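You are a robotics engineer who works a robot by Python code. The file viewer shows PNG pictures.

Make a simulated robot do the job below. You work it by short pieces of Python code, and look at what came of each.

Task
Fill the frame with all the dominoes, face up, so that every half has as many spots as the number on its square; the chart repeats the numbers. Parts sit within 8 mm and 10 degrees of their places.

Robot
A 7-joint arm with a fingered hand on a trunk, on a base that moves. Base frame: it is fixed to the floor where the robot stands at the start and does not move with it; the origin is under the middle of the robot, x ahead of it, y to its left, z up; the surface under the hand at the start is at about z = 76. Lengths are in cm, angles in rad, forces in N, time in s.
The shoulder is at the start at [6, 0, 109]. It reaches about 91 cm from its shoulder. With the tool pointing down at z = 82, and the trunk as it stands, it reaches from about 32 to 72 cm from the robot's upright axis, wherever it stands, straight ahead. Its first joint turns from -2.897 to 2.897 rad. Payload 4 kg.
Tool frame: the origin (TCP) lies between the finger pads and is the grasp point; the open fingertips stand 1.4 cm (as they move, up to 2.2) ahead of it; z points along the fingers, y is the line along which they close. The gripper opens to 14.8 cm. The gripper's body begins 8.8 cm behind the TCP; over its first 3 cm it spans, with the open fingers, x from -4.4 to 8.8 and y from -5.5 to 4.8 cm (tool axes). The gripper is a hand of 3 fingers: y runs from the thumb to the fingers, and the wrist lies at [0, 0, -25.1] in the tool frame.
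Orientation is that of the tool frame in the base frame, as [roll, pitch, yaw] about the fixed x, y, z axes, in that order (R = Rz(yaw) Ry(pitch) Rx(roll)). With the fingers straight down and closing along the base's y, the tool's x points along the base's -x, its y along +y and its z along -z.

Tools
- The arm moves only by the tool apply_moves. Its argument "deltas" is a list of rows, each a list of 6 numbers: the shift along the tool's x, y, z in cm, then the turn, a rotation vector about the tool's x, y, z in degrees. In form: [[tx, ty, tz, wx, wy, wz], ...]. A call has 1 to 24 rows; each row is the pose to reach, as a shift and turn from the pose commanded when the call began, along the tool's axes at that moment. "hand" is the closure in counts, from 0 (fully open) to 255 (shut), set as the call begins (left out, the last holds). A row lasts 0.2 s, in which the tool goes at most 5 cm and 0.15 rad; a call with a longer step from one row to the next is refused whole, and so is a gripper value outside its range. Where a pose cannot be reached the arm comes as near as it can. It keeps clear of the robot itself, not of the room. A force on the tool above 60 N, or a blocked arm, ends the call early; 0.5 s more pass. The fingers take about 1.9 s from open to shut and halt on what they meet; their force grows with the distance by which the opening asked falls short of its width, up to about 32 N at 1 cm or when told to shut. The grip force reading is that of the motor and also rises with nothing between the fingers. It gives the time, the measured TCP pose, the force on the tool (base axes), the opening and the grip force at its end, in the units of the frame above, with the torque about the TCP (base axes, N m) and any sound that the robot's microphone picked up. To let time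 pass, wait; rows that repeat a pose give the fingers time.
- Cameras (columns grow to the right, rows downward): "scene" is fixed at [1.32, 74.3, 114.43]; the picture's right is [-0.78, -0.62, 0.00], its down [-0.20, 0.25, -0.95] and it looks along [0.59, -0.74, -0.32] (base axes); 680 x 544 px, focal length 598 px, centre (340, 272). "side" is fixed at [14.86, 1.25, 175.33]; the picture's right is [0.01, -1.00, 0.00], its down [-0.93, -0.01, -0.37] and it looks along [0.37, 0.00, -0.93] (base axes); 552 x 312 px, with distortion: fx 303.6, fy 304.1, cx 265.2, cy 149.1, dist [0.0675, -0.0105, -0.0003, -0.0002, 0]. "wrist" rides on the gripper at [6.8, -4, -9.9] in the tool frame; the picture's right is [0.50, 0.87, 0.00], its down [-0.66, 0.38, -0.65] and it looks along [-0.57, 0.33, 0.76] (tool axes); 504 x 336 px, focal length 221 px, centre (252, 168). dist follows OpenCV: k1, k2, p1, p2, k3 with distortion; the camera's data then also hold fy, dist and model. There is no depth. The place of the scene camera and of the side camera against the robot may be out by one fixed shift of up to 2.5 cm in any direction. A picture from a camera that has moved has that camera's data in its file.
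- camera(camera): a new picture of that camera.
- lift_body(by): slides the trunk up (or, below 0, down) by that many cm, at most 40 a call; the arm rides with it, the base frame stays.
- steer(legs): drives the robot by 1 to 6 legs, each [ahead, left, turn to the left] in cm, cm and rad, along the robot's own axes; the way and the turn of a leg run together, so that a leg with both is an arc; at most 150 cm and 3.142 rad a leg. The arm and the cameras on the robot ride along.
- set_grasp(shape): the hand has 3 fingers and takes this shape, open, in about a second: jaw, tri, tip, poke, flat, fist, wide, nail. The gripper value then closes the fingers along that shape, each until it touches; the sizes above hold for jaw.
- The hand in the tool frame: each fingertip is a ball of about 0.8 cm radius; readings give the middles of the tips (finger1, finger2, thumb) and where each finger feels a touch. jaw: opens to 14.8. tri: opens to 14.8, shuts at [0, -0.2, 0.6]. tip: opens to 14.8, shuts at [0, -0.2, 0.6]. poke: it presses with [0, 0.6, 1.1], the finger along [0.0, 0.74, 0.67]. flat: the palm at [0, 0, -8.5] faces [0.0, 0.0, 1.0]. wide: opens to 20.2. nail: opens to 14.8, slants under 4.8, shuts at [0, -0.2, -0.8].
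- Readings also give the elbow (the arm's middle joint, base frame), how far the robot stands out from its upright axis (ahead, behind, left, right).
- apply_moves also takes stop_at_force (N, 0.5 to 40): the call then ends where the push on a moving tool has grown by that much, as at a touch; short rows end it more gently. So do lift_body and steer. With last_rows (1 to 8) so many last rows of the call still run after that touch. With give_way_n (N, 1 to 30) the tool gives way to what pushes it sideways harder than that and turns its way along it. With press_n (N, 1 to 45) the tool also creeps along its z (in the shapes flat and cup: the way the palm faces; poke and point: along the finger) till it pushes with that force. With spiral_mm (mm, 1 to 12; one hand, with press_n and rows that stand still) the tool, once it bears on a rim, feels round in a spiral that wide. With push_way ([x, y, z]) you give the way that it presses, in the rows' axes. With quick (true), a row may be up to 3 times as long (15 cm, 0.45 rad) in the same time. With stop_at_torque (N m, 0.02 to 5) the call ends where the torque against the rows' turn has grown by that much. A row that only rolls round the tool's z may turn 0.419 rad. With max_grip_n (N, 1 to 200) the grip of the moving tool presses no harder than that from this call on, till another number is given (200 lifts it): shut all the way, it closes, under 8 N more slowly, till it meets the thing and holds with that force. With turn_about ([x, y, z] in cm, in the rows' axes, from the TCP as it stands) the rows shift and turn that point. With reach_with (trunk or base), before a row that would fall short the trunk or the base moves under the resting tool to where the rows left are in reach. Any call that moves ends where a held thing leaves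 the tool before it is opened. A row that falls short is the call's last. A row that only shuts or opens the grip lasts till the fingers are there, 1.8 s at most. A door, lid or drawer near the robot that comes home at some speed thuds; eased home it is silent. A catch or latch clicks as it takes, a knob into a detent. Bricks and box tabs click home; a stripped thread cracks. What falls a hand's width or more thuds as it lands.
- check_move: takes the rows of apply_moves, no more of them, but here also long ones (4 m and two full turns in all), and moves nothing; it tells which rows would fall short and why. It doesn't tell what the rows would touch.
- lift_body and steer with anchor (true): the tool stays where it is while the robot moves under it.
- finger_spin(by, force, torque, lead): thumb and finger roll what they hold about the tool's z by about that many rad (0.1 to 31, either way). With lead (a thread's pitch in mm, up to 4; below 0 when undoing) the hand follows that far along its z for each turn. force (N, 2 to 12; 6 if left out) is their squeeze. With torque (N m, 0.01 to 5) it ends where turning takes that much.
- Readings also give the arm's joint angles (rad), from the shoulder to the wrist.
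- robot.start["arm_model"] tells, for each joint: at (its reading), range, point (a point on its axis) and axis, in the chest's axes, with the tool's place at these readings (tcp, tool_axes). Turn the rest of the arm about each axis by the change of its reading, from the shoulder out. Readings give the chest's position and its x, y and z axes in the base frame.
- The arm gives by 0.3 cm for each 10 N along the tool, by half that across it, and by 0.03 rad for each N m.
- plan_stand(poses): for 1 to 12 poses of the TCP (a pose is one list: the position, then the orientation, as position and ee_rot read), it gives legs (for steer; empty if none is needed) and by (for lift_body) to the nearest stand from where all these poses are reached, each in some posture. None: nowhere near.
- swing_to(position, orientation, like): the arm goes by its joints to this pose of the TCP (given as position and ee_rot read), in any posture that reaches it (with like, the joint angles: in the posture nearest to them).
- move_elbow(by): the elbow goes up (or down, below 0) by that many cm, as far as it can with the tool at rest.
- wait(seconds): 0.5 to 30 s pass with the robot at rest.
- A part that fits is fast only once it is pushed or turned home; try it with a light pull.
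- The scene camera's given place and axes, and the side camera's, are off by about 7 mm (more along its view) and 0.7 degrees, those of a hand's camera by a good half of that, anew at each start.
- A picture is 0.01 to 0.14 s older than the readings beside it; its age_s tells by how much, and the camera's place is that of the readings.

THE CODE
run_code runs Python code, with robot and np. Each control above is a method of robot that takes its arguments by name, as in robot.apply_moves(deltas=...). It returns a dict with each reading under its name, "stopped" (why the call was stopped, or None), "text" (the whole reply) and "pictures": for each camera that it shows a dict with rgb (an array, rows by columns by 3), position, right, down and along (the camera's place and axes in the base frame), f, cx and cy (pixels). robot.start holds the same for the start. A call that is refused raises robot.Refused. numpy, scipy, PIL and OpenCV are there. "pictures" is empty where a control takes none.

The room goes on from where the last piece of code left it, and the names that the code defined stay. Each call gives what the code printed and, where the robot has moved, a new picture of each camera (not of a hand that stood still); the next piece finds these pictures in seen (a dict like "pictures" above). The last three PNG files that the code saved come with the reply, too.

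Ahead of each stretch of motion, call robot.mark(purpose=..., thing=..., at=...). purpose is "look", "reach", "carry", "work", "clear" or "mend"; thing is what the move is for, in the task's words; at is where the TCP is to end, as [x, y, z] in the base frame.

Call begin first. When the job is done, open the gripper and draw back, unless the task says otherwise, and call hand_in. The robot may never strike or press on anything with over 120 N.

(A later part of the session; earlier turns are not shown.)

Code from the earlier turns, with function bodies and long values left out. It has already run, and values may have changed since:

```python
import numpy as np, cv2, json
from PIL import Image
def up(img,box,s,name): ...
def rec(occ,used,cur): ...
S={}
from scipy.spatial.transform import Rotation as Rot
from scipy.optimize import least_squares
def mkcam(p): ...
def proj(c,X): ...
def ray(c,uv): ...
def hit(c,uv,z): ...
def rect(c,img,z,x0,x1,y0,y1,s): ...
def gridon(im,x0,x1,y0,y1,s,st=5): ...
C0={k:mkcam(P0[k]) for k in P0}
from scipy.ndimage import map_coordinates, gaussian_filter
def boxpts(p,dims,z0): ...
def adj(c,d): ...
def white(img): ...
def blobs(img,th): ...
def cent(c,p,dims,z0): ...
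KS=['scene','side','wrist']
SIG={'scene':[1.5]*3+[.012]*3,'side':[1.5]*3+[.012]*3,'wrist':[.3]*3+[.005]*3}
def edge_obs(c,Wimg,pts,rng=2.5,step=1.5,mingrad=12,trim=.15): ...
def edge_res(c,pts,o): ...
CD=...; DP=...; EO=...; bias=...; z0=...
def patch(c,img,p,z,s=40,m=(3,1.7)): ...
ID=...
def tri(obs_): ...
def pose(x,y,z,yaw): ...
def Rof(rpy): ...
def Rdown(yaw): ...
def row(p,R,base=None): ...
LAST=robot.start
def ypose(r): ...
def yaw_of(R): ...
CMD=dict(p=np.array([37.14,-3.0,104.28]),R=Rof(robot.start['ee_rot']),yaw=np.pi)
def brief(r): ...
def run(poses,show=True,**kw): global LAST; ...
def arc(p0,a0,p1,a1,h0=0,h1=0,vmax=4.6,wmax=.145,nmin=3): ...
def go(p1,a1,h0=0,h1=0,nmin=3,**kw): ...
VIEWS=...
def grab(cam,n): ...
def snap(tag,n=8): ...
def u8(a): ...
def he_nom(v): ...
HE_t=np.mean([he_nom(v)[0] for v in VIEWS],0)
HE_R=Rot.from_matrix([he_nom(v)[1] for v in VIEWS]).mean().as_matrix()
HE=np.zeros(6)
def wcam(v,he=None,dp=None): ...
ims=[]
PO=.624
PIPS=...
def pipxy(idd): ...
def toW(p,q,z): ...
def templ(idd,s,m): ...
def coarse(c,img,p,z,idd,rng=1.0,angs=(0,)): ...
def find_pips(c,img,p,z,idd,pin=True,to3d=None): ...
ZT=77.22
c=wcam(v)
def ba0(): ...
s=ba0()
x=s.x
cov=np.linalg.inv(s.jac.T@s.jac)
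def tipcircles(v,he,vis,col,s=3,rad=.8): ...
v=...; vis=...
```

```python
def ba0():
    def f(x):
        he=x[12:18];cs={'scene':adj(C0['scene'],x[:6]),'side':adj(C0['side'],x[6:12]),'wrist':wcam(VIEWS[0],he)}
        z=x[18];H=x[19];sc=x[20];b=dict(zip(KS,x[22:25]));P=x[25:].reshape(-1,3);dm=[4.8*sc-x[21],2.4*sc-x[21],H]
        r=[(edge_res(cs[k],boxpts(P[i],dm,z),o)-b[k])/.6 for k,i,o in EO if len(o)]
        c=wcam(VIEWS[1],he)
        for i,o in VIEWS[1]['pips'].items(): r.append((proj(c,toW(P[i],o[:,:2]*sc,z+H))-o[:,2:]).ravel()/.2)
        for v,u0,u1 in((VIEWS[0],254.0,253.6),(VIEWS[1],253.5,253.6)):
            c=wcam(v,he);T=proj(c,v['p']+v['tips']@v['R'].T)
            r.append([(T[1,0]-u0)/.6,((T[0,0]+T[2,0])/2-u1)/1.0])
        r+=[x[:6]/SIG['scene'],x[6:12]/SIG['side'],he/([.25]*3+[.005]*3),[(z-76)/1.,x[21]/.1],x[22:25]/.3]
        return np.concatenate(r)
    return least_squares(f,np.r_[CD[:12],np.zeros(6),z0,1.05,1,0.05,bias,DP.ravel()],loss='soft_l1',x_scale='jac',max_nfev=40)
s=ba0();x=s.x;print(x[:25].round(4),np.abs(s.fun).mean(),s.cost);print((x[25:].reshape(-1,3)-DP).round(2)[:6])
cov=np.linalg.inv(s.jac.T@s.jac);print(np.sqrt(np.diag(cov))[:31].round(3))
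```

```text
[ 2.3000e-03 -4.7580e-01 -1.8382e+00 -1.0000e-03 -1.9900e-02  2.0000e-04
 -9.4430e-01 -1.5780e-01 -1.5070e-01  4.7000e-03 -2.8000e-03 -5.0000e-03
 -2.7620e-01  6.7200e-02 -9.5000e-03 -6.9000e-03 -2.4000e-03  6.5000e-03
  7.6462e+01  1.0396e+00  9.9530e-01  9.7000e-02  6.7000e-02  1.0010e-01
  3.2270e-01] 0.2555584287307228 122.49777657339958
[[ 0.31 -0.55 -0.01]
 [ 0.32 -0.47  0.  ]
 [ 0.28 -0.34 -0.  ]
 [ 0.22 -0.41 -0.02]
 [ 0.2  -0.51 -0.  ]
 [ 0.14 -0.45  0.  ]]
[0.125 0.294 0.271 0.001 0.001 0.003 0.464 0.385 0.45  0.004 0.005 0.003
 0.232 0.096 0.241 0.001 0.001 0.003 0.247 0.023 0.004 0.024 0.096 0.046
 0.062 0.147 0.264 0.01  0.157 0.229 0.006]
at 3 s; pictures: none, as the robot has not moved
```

```python
HE=x[12:18].copy();CD=x[:12].copy();DP=x[25:].reshape(-1,3).copy();z0=x[18];HD=1.04
CS={'scene':adj(C0['scene'],CD[:6]),'side':adj(C0['side'],CD[6:12])}
i=1;th=DP[i,2]+np.pi;yv=np.array([np.cos(th),np.sin(th)]);xy=DP[i,:2]-.89*yv;a=th+np.pi/2
off=np.array(LAST['position'])-CMD['p'];print(xy,a,off)
xy=xy-off[:2]*.7
zs=[81.5,81,80.5,80,79.5,79.1,78.8]+list(np.arange(78.65,77.2,-.12))
p0=CMD['p'].copy();a0=CMD['yaw']
ps=[(np.r_[p0[:2]+(xy-p0[:2])*min(1,(k+1)/3),z],a0+(a-a0)*min(1,(k+1)/3)) for k,z in enumerate(zs)]
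robot.mark(purpose='reach',thing='domino 3-2',at=[float(xy[0]),float(xy[1]),77.9])
r=run(ps,stop_at_force=2.0);print(r['text'])
v=snap('low1');up(u8(v['img']),(100,60,400,260),5,'a.png')
im,_=grab('scene',3);up(u8(im),(250,340,400,460),8,'b.png')
```

```text
[40.72082716 28.10151289] 3.606661704656796 [0.00645506 0.13919031 0.03      ]
{'stopped': "stopped in row 20: the force on the tool changed by as much as was asked; the commanded pose now lies on the row's line, as far along as the tool got", 'time_s': 7.4, 'position': [40.85, 27.98, 77.57], 'ee_rot': [3.141, 0.0, -2.673], 'contact_force': [-0.1, -0.2, 1.4], 'grip_width': 4.25, 'grasp_force': 0.1, 'fingertips': [[2.48, 1.35, 0.64], [-2.51, 1.42, 0.63], [0.04, -2.9, 0.61]]}
['touch: [[2.24, 1.53, 1.44], [-2.29, 1.35, 1.43], -]', 'joint angles: [-0.623, 0.805, 0.066, 1.869, -0.105, 0.473, -1.276]', "joints allow a turn about the tool's z of: [5.236, -2.443]", "stopped in row 20: the force on the tool changed by as much as was asked; the commanded pose now lies on the row's line, as far along as the tool got"]
time_s: 7.4
position: [40.85, 27.98, 77.57]
ee_rot: [3.141, 0.0, -2.673]
contact_force: [-0.1, -0.2, 1.4]
torque: [0.02, -0.01, 0.0]
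grip_width: 4.25
grasp_force: 0.1
shape: jaw
fingertips: [[2.48, 1.35, 0.64], [-2.51, 1.42, 0.63], [0.04, -2.9, 0.61]]
touch: [[2.24, 1.53, 1.44], [-2.29, 1.35, 1.43], -]
joint angles: [-0.623, 0.805, 0.066, 1.869, -0.105, 0.473, -1.276]
elbow: [27.43, 15.63, 129.74]
joints allow a turn about the tool's z of: [5.236, -2.443]
trunk travel left (down, up): [-52.5, 6.5]
robot x, y, heading: [0.4, -0.03, -0.001]
stands out: [46.6, 28.5, 34.2, 26.1]
chest position: [-0.03, -0.01, 108.93]
chest axes: [[1.0, 0.0, 0.0], [0.0, 1.0, -0.0001], [0.0, 0.0001, 1.0]]
stopped in row 20: the force on the tool changed by as much as was asked; the commanded pose now lies on the row's line, as far along as the tool got
at 7 s; pictures: scene, wrist, side, a.png, b.png
```

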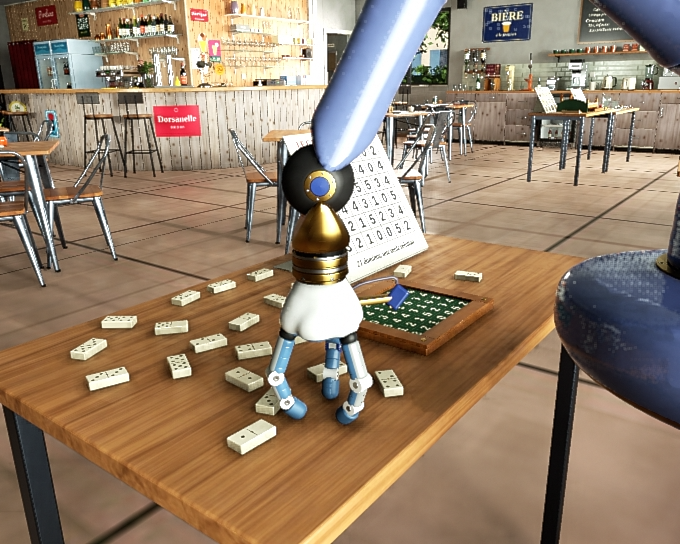

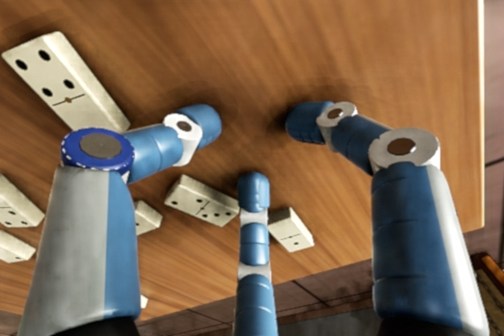

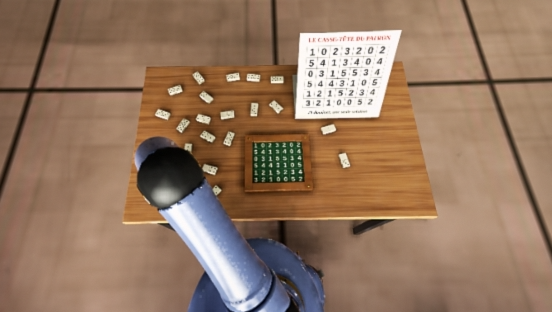

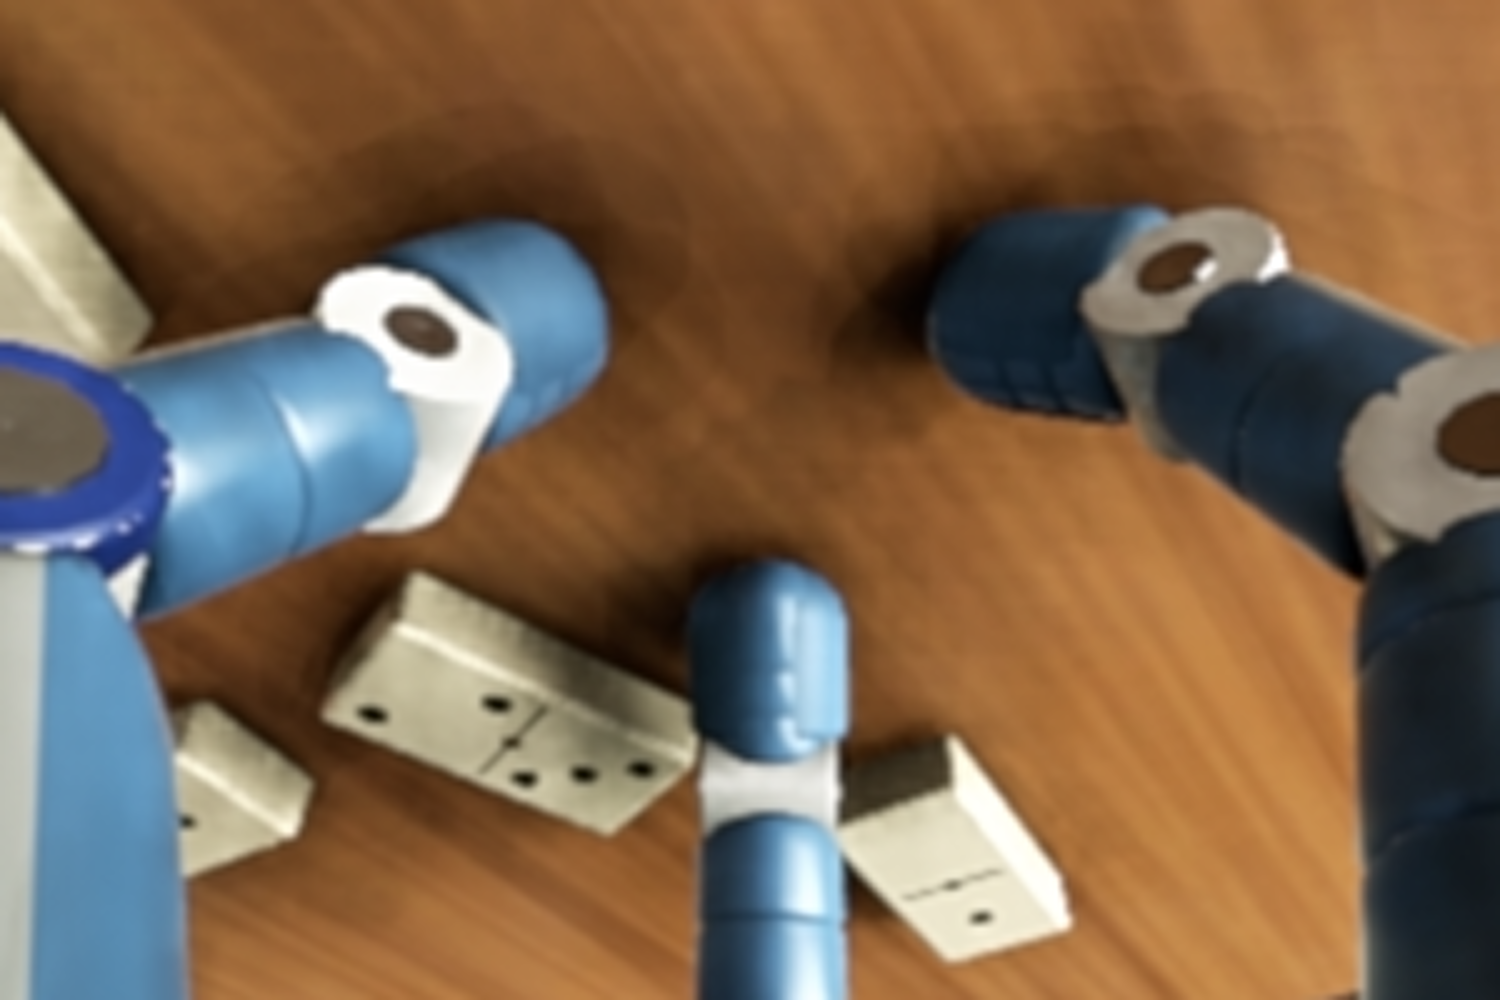

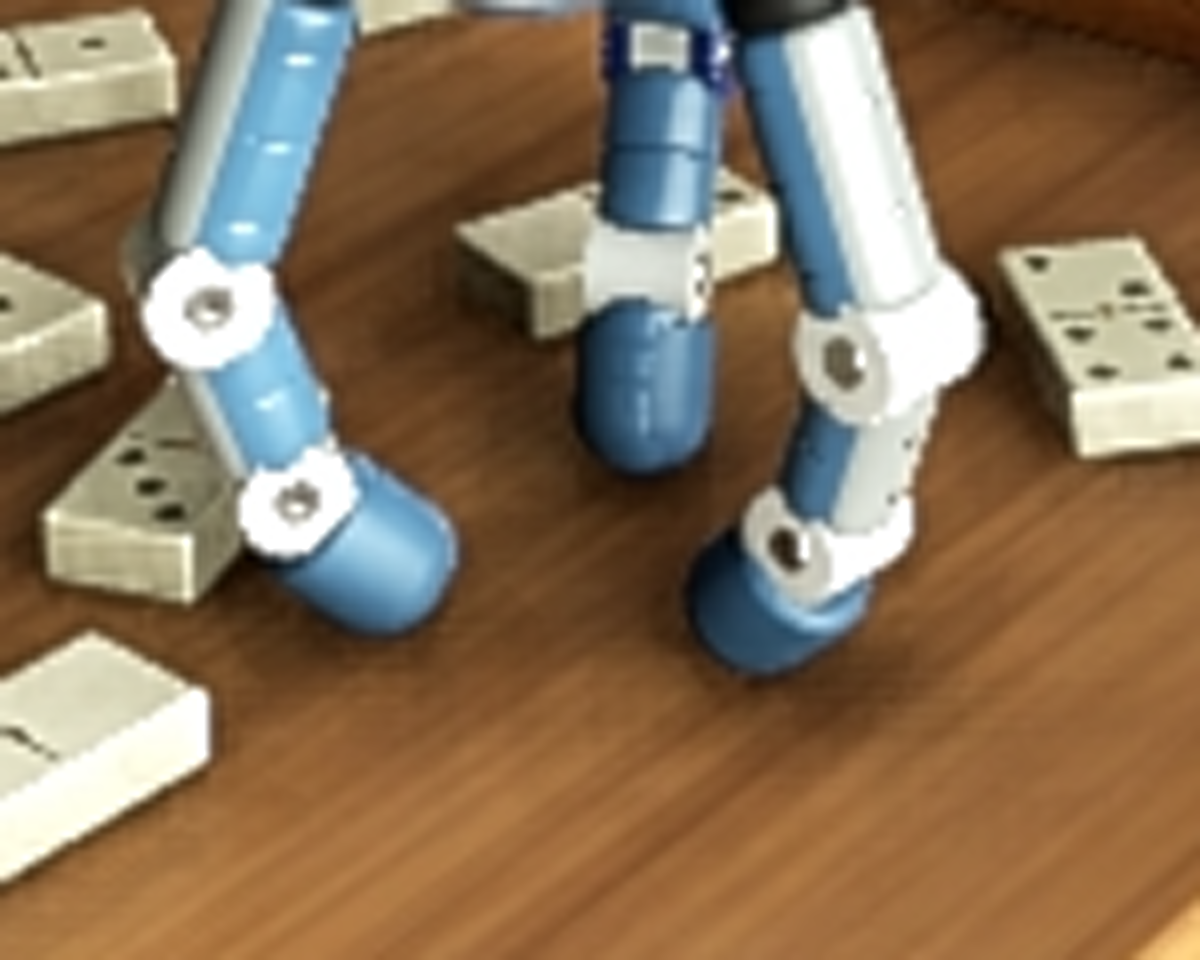

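```python
v=VIEWS[2];c=wcam(v);SC2,_=grab('scene',3)
print(hit(c,[[202,208]],77.5))
p_new=np.r_[hit(c,[[202,208]],77.5)[0,:2],DP[1,2]]
sc,p_new=coarse(c,v['img'],p_new,77.5,ID[1],angs=range(-20,21,2));print(sc,p_new,DP[1],v['R'].T@(np.r_[p_new[:2],77.5]-v['p']),v['R'].T@(np.r_[DP[1,:2],77.5]-v['p']))
# overlay the start picture's domino on the present scene picture
mix=u8(.5*SC2+.5*S['scene']);x0,y0=270,370
vis=cv2.resize(mix[y0:440,x0:370],None,fx=14,fy=14,interpolation=cv2.INTER_CUBIC)
c=CS['scene']
for t in v['tips']:
    uv=proj(c,v['p']+v['R']@t);cv2.circle(vis,tuple(((uv+.5-[x0,y0])*14).astype(int)),int(.8*597/66*14),(255,0,0),1)
uv=proj(c,boxpts(DP[1],[4.8,2.4,1.04],z0));cv2.polylines(vis,[((uv[4:]+.5-[x0,y0])*14).astype(np.int32)],True,(0,255,0),1)
Image.fromarray(vis).save('a.png')
```

```text
[[46.7478196  30.13575212 77.5       ]]
0.7791914 [46.7478196  30.13575212 -1.24535362] [40.32167594 28.89698652 -1.10572728] [-6.23566748 -0.74030773  0.06956127] [0.05723363 1.05670565 0.07062627]
at 7 s; pictures: a.png
```

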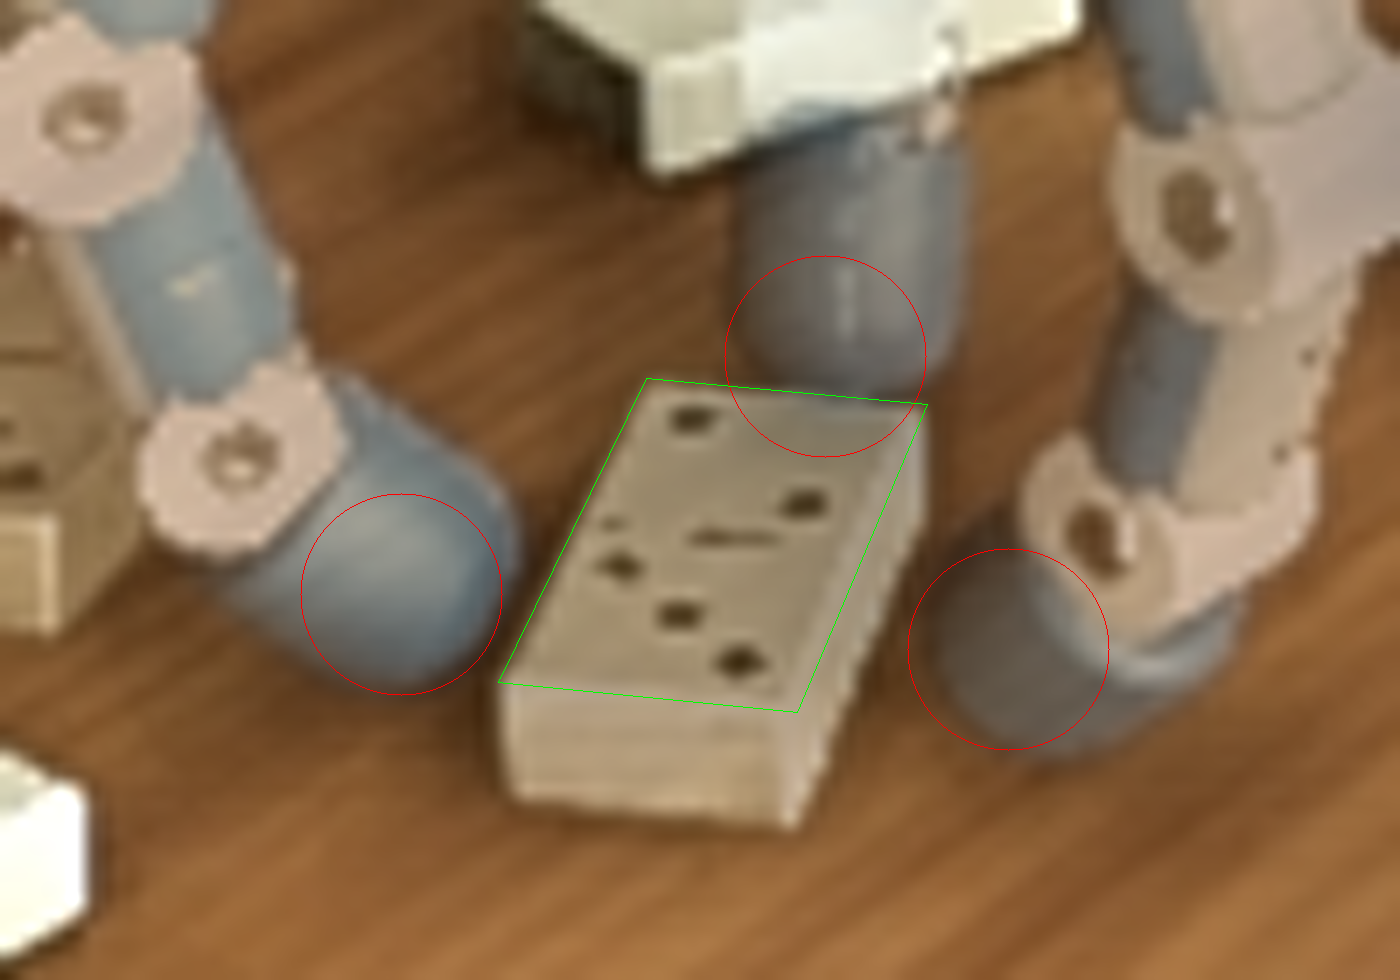

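```python
ZTAB=76.14
def detect(v,ids,poses,z,rng=1.0,angs=(0,),minsc=.45,show=None):
    c=wcam(v);out={}
    for i in ids:
        uv=proj(c,[*poses[i][:2],z])
        if (np.r_[poses[i][:2],z]-c['t'])@c['R'][2]<3 or not(5<uv[0]<499 and 5<uv[1]<331): continue
        sc,p=coarse(c,v['img'],poses[i],z,ID[i%100],rng=rng,angs=angs);o=find_pips(c,v['img'],p,z,ID[i%100])
        if len(o)>=2 and sc>minsc: out[i]=o
    return out
def showp(v,name,box=(0,0,504,336),s=3):
    x0,y0,x1,y1=box
    vis=cv2.resize(u8(v['img'][y0:y1,x0:x1]),None,fx=s,fy=s,interpolation=cv2.INTER_CUBIC)
    for i,o in v.get('pips',{}).items():
        for q in o: cv2.circle(vis,tuple(((q[2:]+.5-[x0,y0])*s).astype(int)),2,(255,0,0),-1)
    for q in v.get('dig',[]): cv2.circle(vis,tuple(((q[2:4]+.5-[x0,y0])*s).astype(int)),2,(255,0,255),-1)
    Image.fromarray(vis).save(name)
PP={i:DP[i] for i in range(21)};PP[101]=p_new
v=VIEWS[2];v['pips']=detect(v,[0,3,4,5,8,101],PP,77.5);print({i:len(o) for i,o in v['pips'].items()});showp(v,'a.png')
def ba1():
    def f(x):
        he=x[12:18];cs={'scene':adj(C0['scene'],x[:6]),'side':adj(C0['side'],x[6:12]),'wrist':wcam(VIEWS[0],he)}
        z=x[18];H=x[19];sc=x[20];b=dict(zip(KS,x[22:25]));P=x[37:].reshape(-1,3);dm=[4.8*sc-x[21],2.4*sc-x[21],H];dp=x[25:37].reshape(2,6)
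        r=[(edge_res(cs[k],boxpts(P[i],dm,z),o)-b[k])/.6 for k,i,o in EO if len(o)]
        for n in(1,2):
            c=wcam(VIEWS[n],he,dp[n-1])
            for i,o in VIEWS[n]['pips'].items(): r.append((proj(c,toW(P[min(i,21)],o[:,:2]*sc,z+H))-o[:,2:]).ravel()/.2)
        for v,u0,u1 in((VIEWS[0],254.0,253.6),(VIEWS[1],253.5,253.6)):
            c=wcam(v,he);T=proj(c,v['p']+v['tips']@v['R'].T)
            r.append([(T[1,0]-u0)/.6,((T[0,0]+T[2,0])/2-u1)/1.0])
        r+=[x[:6]/SIG['scene'],x[6:12]/SIG['side'],he/([.25]*3+[.005]*3),[(z-ZTAB)/.04,x[21]/.1],x[22:25]/.3,(dp/([.04]*3+[.001]*3)).ravel()]
        return np.concatenate(r)
    return least_squares(f,np.r_[CD[:12],HE,z0,1.05,1,0.05,bias,np.zeros(12),DP.ravel(),p_new],loss='soft_l1',x_scale='jac',max_nfev=40)
s=ba1();x=s.x;np.set_printoptions(suppress=True,linewidth=160);print(x[:37].round(4),np.abs(s.fun).mean(),s.cost);print(x[-3:])
cov=np.linalg.inv(s.jac.T@s.jac);print(np.sqrt(np.diag(cov))[12:22].round(3))
for v in VIEWS: t,Rc=he_nom(v);print(t.round(3),Rot.from_matrix(Rc.T@HE_R).as_rotvec().round(4))
```

```text
{3: 5, 101: 6}
[ 0.078  -0.5197 -2.1783 -0.0009 -0.0198 -0.0004 -0.8928 -0.1912 -0.5759  0.0052 -0.0026 -0.0054 -0.2804  0.074   0.3682 -0.0075 -0.0024  0.0069 76.1466
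  1.0411  0.9944  0.0957  0.056   0.096   0.3156  0.0127 -0.0216  0.0392 -0.0006 -0.0004 -0.0001 -0.0228  0.0306 -0.0486  0.0002  0.0001 -0.    ] 0.25912561167606585 128.6424854400739
[46.62545929 30.07701469 -1.24738857]
[0.239 0.101 0.088 0.001 0.001 0.003 0.041 0.023 0.004 0.024]
[  6.762  -3.982 -10.014] [-0.001  -0.0002 -0.0001]
[ 6.832 -4.038 -9.986] [0.001  0.0002 0.0001]
[ 6.786 -3.923 -9.862] [-0.0004 -0.0005 -0.    ]
at 7 s; pictures: a.png
```

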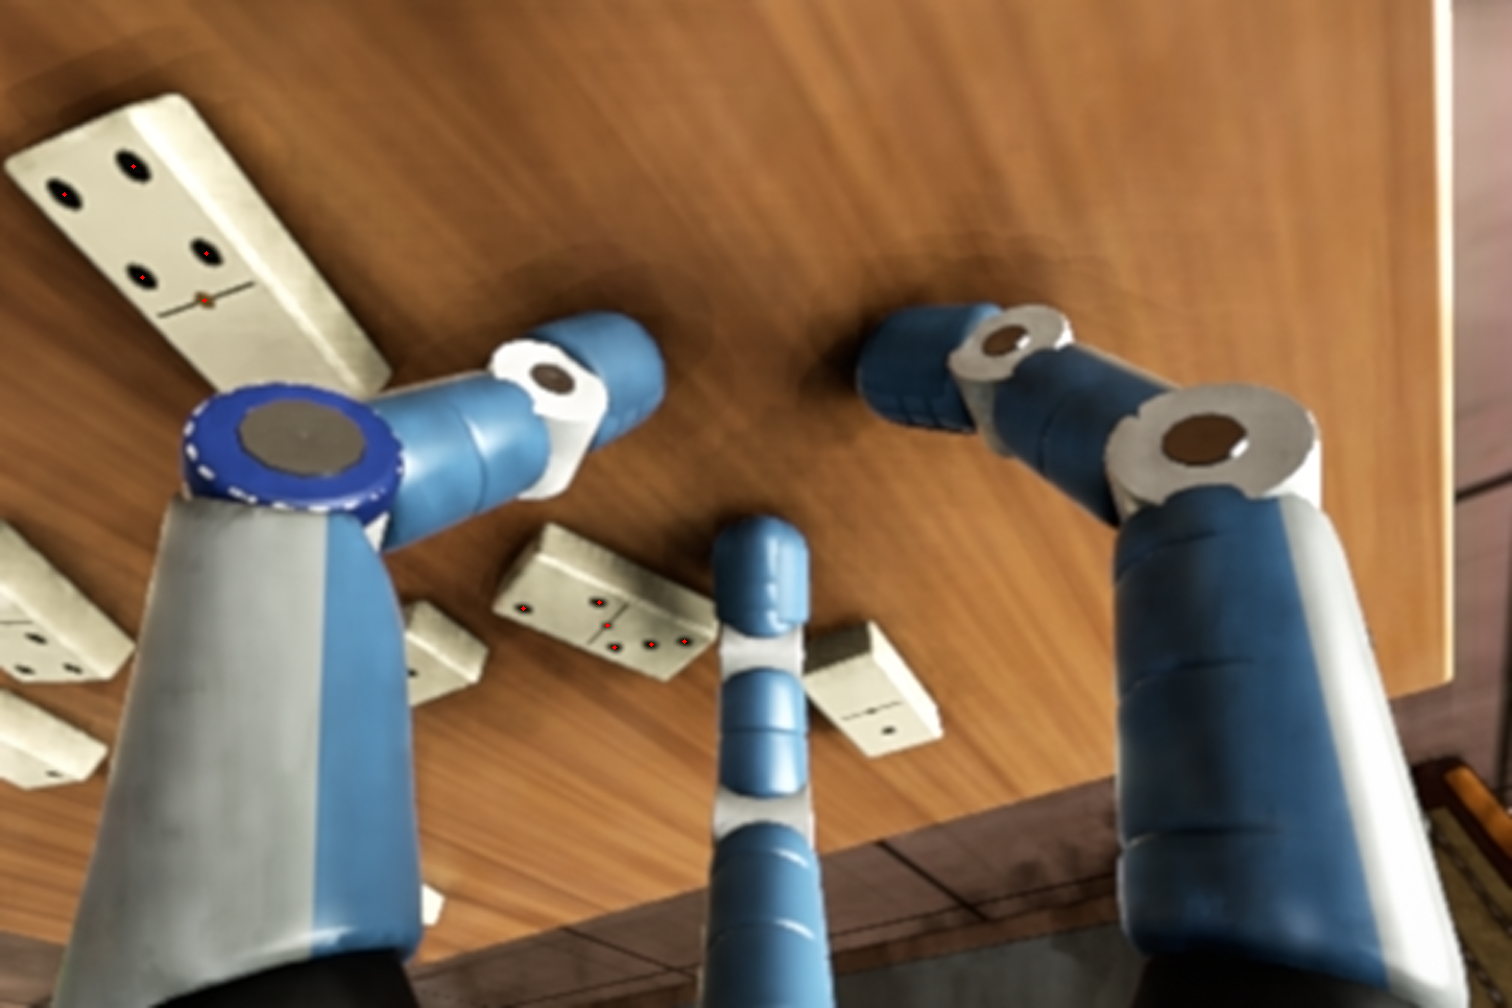

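```python
# re-express the mount correction against the camera's own reported pose
def upd_nom():
    global HE_t,HE_R
    HE_t=np.mean([he_nom(v)[0] for v in VIEWS],0);HE_R=Rot.from_matrix([he_nom(v)[1] for v in VIEWS]).mean().as_matrix()
oldt=HE_t+x[12:15];upd_nom();HE=np.r_[oldt-HE_t,x[15:18]];print(HE_t,HE)
def tool(v):
    R=v['cam']['R'].T@HE_R;return v['cam']['t']-R@HE_t,R
def wcam(v,he=None,dp=None):
    he=HE if he is None else he
    p,R=tool(v)
    if dp is not None: p=p+dp[:3];R=Rot.from_rotvec(dp[3:]).as_matrix()@R
    c=dict(v['cam']);c['t']=p+R@(HE_t+he[:3]);c['R']=HE_R@Rot.from_rotvec(he[3:6]).as_matrix().T@R.T
    return c
s=ba1();x=s.x;print(x[12:37].round(4),s.cost,x[-3:])
HE=x[12:18].copy();CD=x[:12].copy();DP=x[37:100].reshape(-1,3).copy();DP1old=DP[1].copy();DP[1]=x[-3:];z0=x[18];HD=1.04;ZT=z0+HD
CS={'scene':adj(C0['scene'],CD[:6]),'side':adj(C0['side'],CD[6:12])}
for v in VIEWS: print(tool(v)[0],v['p'],v.get('cmd',{}).get('p'))
i=1;th=DP[i,2]+np.pi;yv=np.array([np.cos(th),np.sin(th)]);xy=DP[i,:2]-.89*yv;a=th+np.pi/2
robot.mark(purpose='mend',thing='domino 3-2',at=[float(xy[0]),float(xy[1]),79.6])
p0=CMD['p'].copy();a0=CMD['yaw']
ps=[(p0+[0,0,.7],a0),(p0+[0,0,2.0],a0)]+arc(p0+[0,0,2.0],a0,np.r_[xy,79.6],a,1.5,1.5,vmax=3.5)
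r=run(ps,hand=174)
v=snap('hover1b');v['pips']=detect(v,[0,3,4,5,8,101],{**{i:DP[i] for i in range(21)},101:DP[1]},ZT);showp(v,'a.png')
def fitpose(c,o,p0,z,sc=.995):
    s=least_squares(lambda p:(proj(c,toW(p,o[:,:2]*sc,z))-o[:,2:]).ravel(),p0,loss='soft_l1',f_scale=.3);return s.x,np.abs(s.fun).max()
for i,o in v['pips'].items(): print(i,len(o),fitpose(wcam(v),o,DP[i%100],ZT),DP[i%100])
print(tool(v)[0],yaw_of(tool(v)[1]),CMD)
```

```text
[ 6.79324868 -3.98088714 -9.95385524] [-0.27666433  0.04506617  0.32239369 -0.00746717 -0.0024427   0.00689749]
[-0.4161  0.1286  0.2918 -0.0059 -0.0018  0.0038 76.1463  1.0396  0.9953  0.0976  0.0685  0.1021  0.328   0.0021  0.0811  0.0066  0.0001 -0.     -0.0002
 -0.002  -0.0209  0.0041  0.      0.     -0.0001] 128.24345793655755 [46.68104822 30.22784661 -1.24264167]
[ 37.17119001  -2.99168845 104.34371055] [ 37.14  -3.   104.28] None
[40.40287299 28.6296912  82.05439875] [40.41 28.71 82.03] [40.40354494 28.57080969 82.        ]
[40.83227551 28.03901032 77.48192713] [40.85 27.98 77.57] [40.85 27.98 77.57]
{'stopped': None, 'time_s': 9.1, 'position': [46.85, 29.54, 79.36], 'ee_rot': [3.14, 0.0, -2.818], 'contact_force': [0.1, 1.1, 1.2], 'grip_width': 4.83, 'grasp_force': 0.0, 'fingertips': [[2.87, 1.59, 0.56], [-2.79, 1.59, 0.62], [0.03, -3.19, 0.57]]}
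['joint angles: [-0.585, 0.866, 0.054, 1.63, -0.068, 0.648, -1.22]', "joints allow a turn about the tool's z of: [5.061, -2.443]"]
4 3 (array([53.45232935, 28.77926681, -0.07837357]), np.float64(0.1603978749105579)) [53.34582671 28.77878415 -0.06831686]
101 6 (array([46.7514068 , 30.27208034, -1.25003347]), np.float64(0.5550952447793804)) [46.68104822 30.22784661 -1.24264167]
[46.93646048 29.51507803 79.4529981 ] -2.818300816775254 {'p': array([46.96789229, 29.38533816, 79.6       ]), 'R': array([[-0.9466387 , -0.32229671, -0.        ],
       [-0.32229671,  0.9466387 ,  0.        ],
       [ 0.        ,  0.        , -1.        ]]), 'yaw': 3.469747313409811}
at 9 s; pictures: scene, wrist, side, a.png
```

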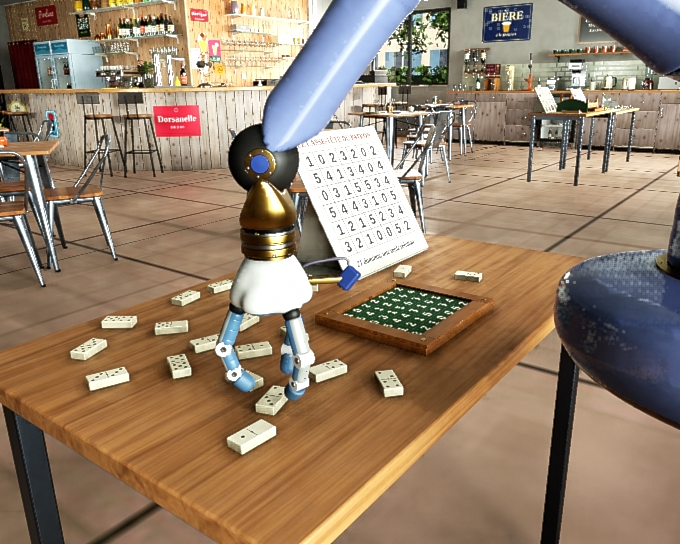

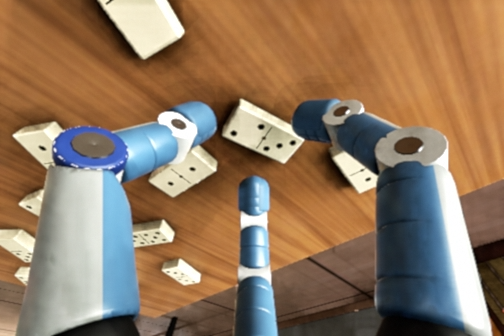

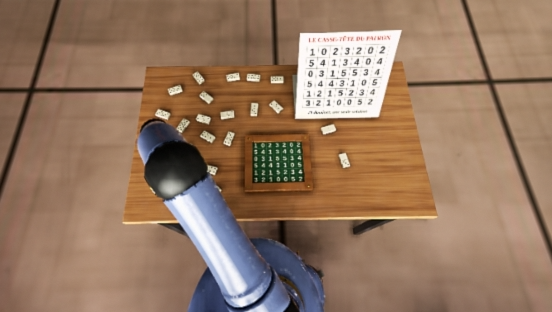

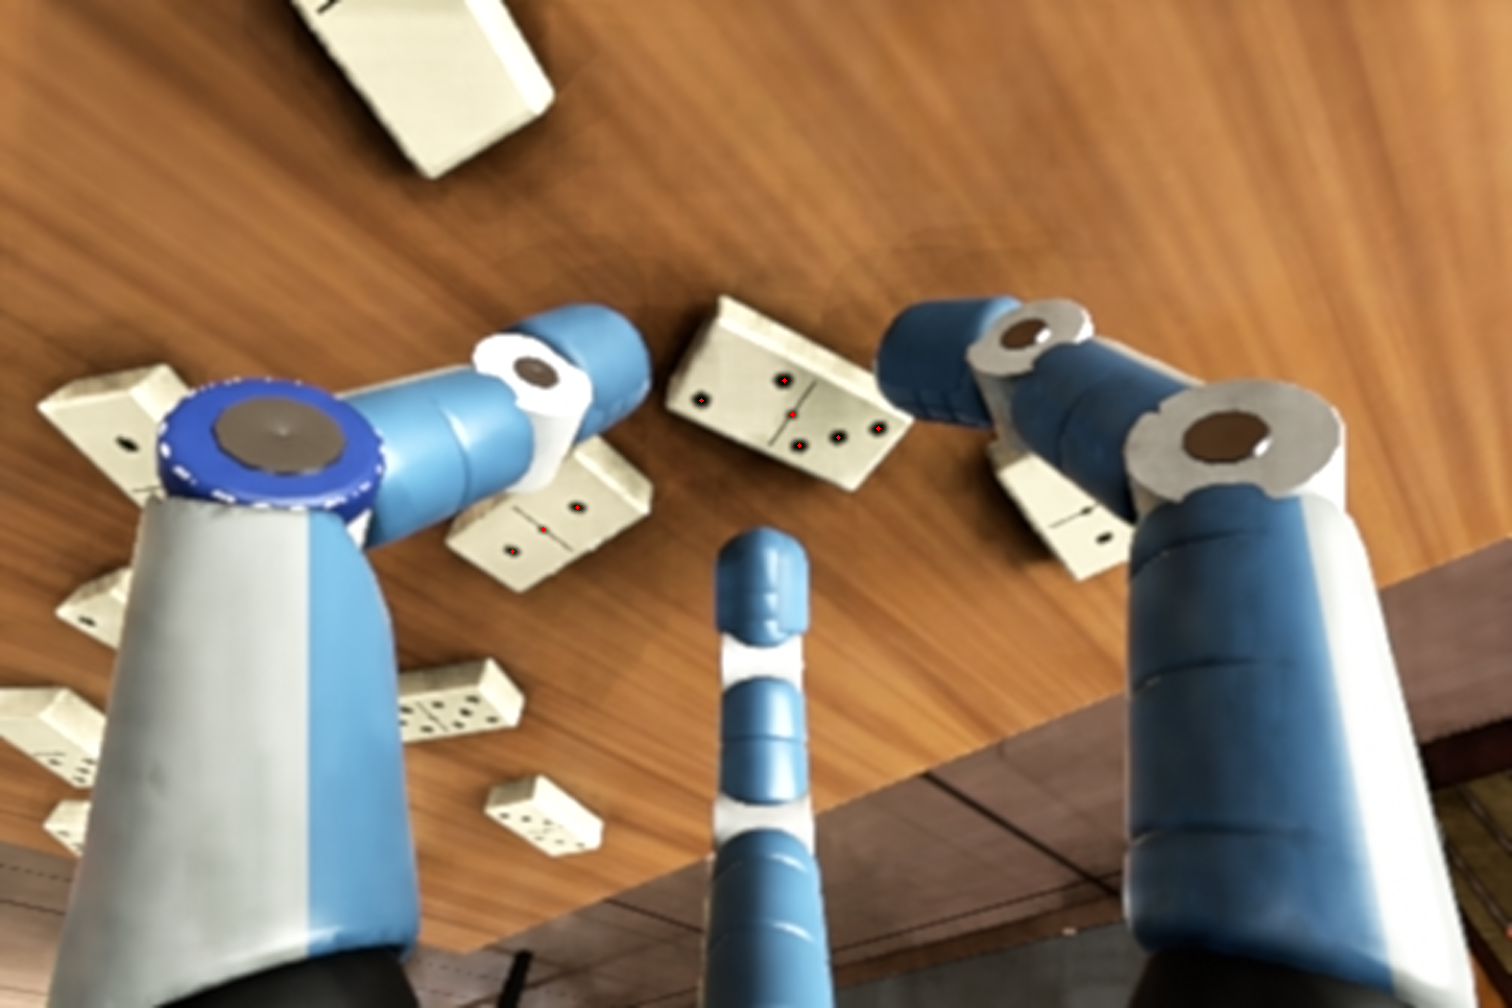

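```python
DP[1]=fitpose(wcam(v),v['pips'][101],DP[1],ZT)[0]
def offs(v):
    p,R=tool(v);return p-v['cmd']['p'],(yaw_of(R)-v['cmd']['yaw']+np.pi)%(2*np.pi)-np.pi
def line(p1,a1,fr):
    p0=CMD['p'].copy();a0=CMD['yaw'];p1=np.array(p1,float);out=[]
    for f in fr:
        g=min(1,f*1.8);out.append((np.r_[p0[:2]+(p1[:2]-p0[:2])*g,p0[2]+(p1[2]-p0[2])*f],a0+(a1-a0)*g))
    return out
op,oa=offs(v);print(op,oa)
i=1;th=DP[i,2]+np.pi;yv=np.array([np.cos(th),np.sin(th)]);t=np.r_[DP[i,:2]-.89*yv,77.65];a=th+np.pi/2
robot.mark(purpose='reach',thing='domino 3-2',at=[float(q) for q in t])
r=run(line(t-op,a-oa,[.25,.5,.72,.9,1]),stop_at_force=3)
v=snap('low1b');v['pips']=detect(v,[0,3,4,5,8,101],{**{i:DP[i] for i in range(21)},101:DP[1]},ZT);showp(v,'a.png',(130,60,380,240),6)
for i,o in v['pips'].items(): print(i,len(o),fitpose(wcam(v),o,DP[i%100],ZT),DP[i%100])
print(tool(v)[0],t,offs(v))
```

```text
[-0.0314318   0.12973986 -0.1470019 ] -0.004862823005478134
{'stopped': None, 'time_s': 10.4, 'position': [47.03, 29.32, 77.53], 'ee_rot': [3.14, 0.002, -2.818], 'contact_force': [0.4, -1.0, 0.0], 'grip_width': 4.83, 'grasp_force': 0.0, 'fingertips': [[2.87, 1.59, 0.56], [-2.79, 1.59, 0.62], [0.03, -3.19, 0.57]]}
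['joint angles: [-0.583, 0.906, 0.054, 1.621, -0.073, 0.614, -1.218]', "joints allow a turn about the tool's z of: [5.061, -2.443]"]
4 3 (array([53.45238995, 28.8306918 , -0.07763045]), np.float64(0.19741941767733806)) [53.34582671 28.77878415 -0.06831686]
101 6 (array([46.74927311, 30.31526402, -1.2461778 ]), np.float64(0.5654159206270606)) [46.7514068  30.27208034 -1.25003347]
[47.00241109 29.44947808 77.60469674] [47.03201544 29.42747464 77.65      ] (array([-0.06103615,  0.15174331, -0.19230516]), np.float64(-0.0004201347761068064))
at 10 s; pictures: scene, wrist, side, a.png
```

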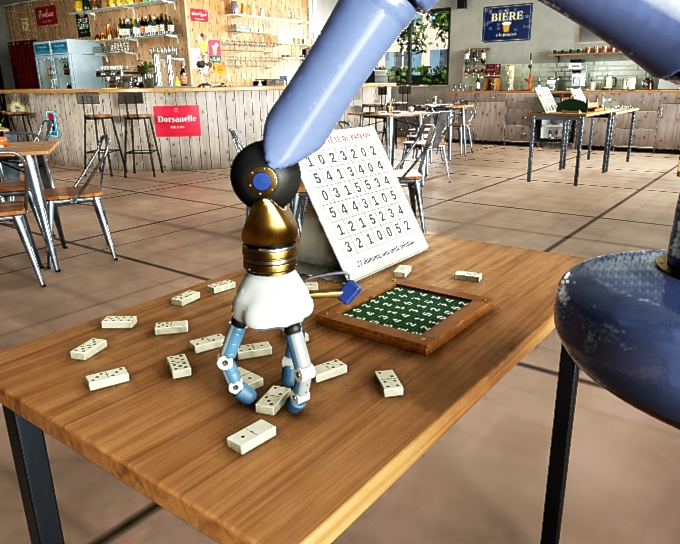

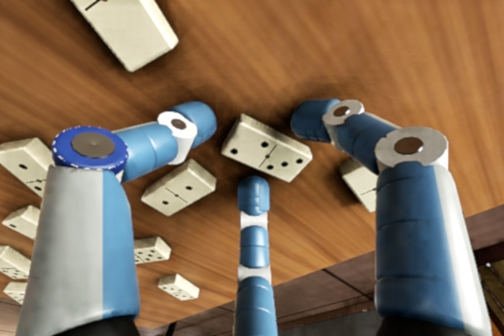

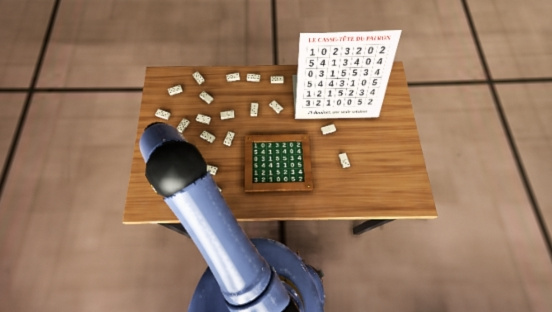

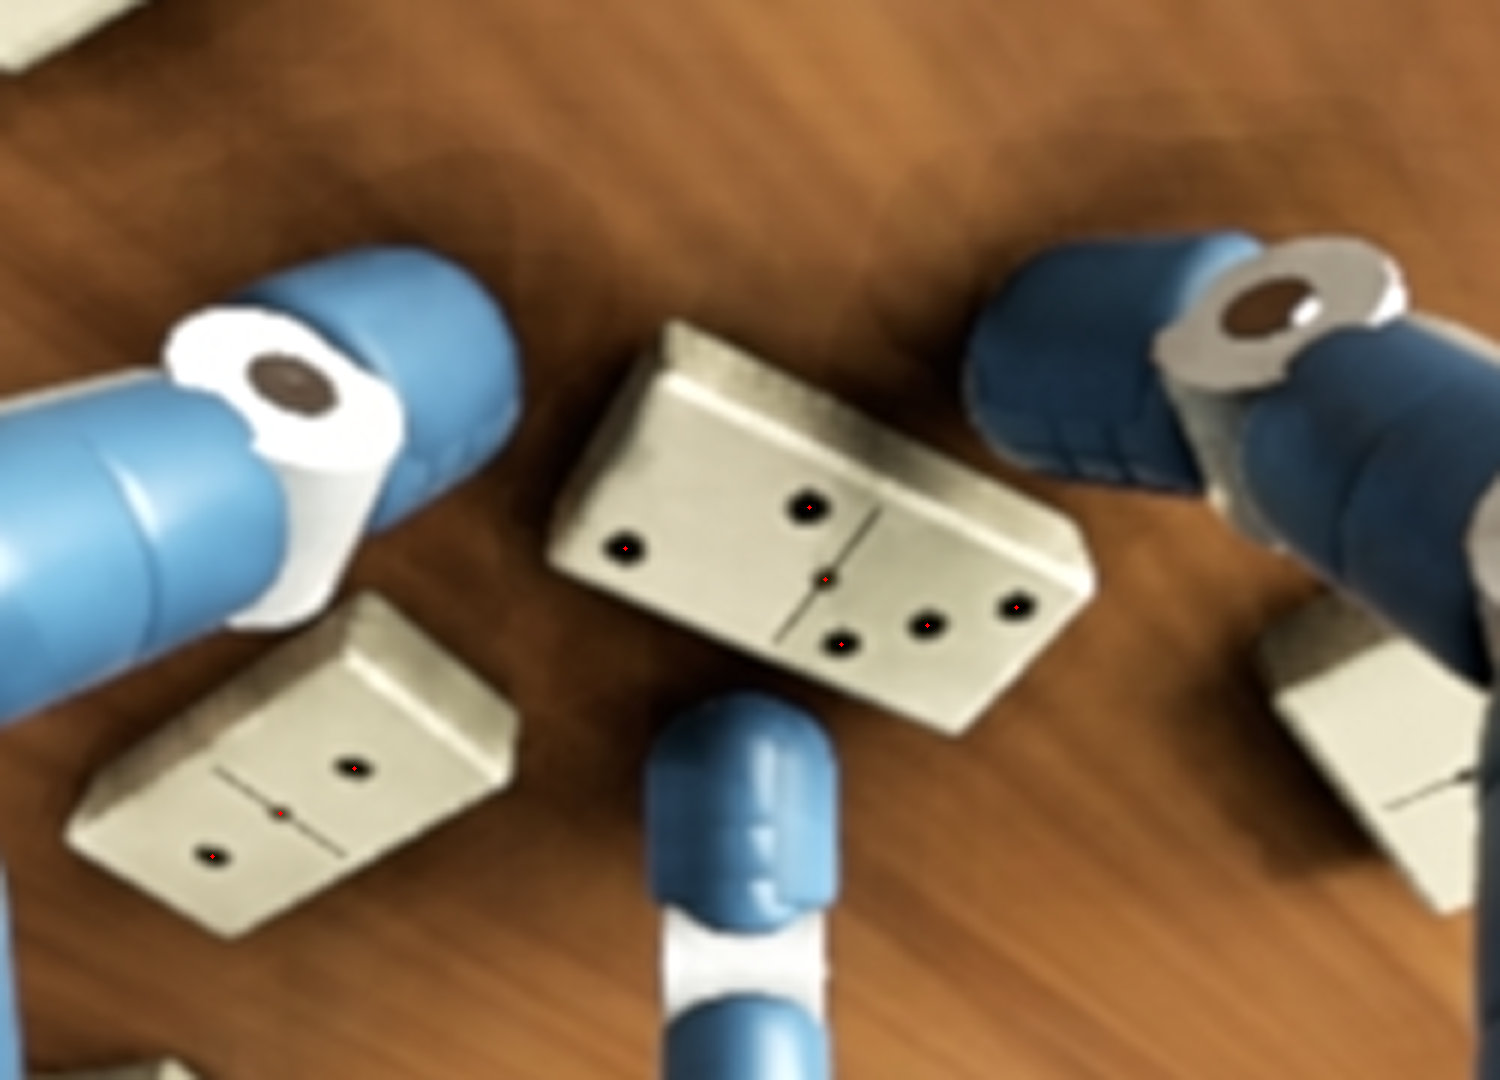

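```python
robot.mark(purpose='reach',thing='domino 3-2',at=[float(q) for q in t])
r=run([(CMD['p'].copy(),CMD['yaw'])],hand=255,max_grip_n=5)
v=snap('grip1');v['pips']=detect(v,[0,3,4,5,8,101],{**{i:DP[i] for i in range(21)},101:DP[1]},ZT,angs=range(-6,7,2));showp(v,'a.png',(130,60,380,240),6)
for i,o in v['pips'].items(): print(i,len(o),fitpose(wcam(v),o,DP[i%100],ZT),DP[i%100])
p,R=tool(v);q=fitpose(wcam(v),v['pips'][101],DP[1],ZT)[0]
print(p,R.T@(np.r_[q[:2],ZT]-p),np.degrees(q[2]+np.pi+np.pi/2-yaw_of(R))%360)
```

```text
{'stopped': None, 'time_s': 11.9, 'position': [47.04, 29.32, 77.56], 'ee_rot': [3.14, 0.002, -2.818], 'contact_force': [0.4, -0.2, 0.3], 'grip_width': 2.77, 'grasp_force': 4.9, 'fingertips': [[1.8, 0.96, 0.62], [-1.78, 1.06, 0.65], [-0.05, -2.1, 0.46]]}
['mean force: [0.01, 0.04, 0.09]', 'touch: [[1.18, 1.01, 0.55], [-1.21, 0.96, 0.61], [-0.06, -1.49, 0.51]]', 'joint angles: [-0.583, 0.904, 0.054, 1.623, -0.073, 0.614, -1.218]', "joints allow a turn about the tool's z of: [5.061, -2.443]"]
4 3 (array([53.44572661, 28.83268622, -0.08612529]), np.float64(0.2559555510096345)) [53.34582671 28.77878415 -0.06831686]
5 6 (array([58.73851325, 22.19260639,  1.02505911]), np.float64(0.5663932377935339)) [58.62268117 22.17048288  1.02427433]
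101 5 (array([46.78041437, 30.36400433, -1.25061306]), np.float64(0.8424892415261525)) [46.7514068  30.27208034 -1.25003347]
[47.01004918 29.45588594 77.63250934] [-0.07204242  0.93297858  0.44819356] 359.70999710393926
at 12 s; pictures: scene, wrist, side, a.png
```

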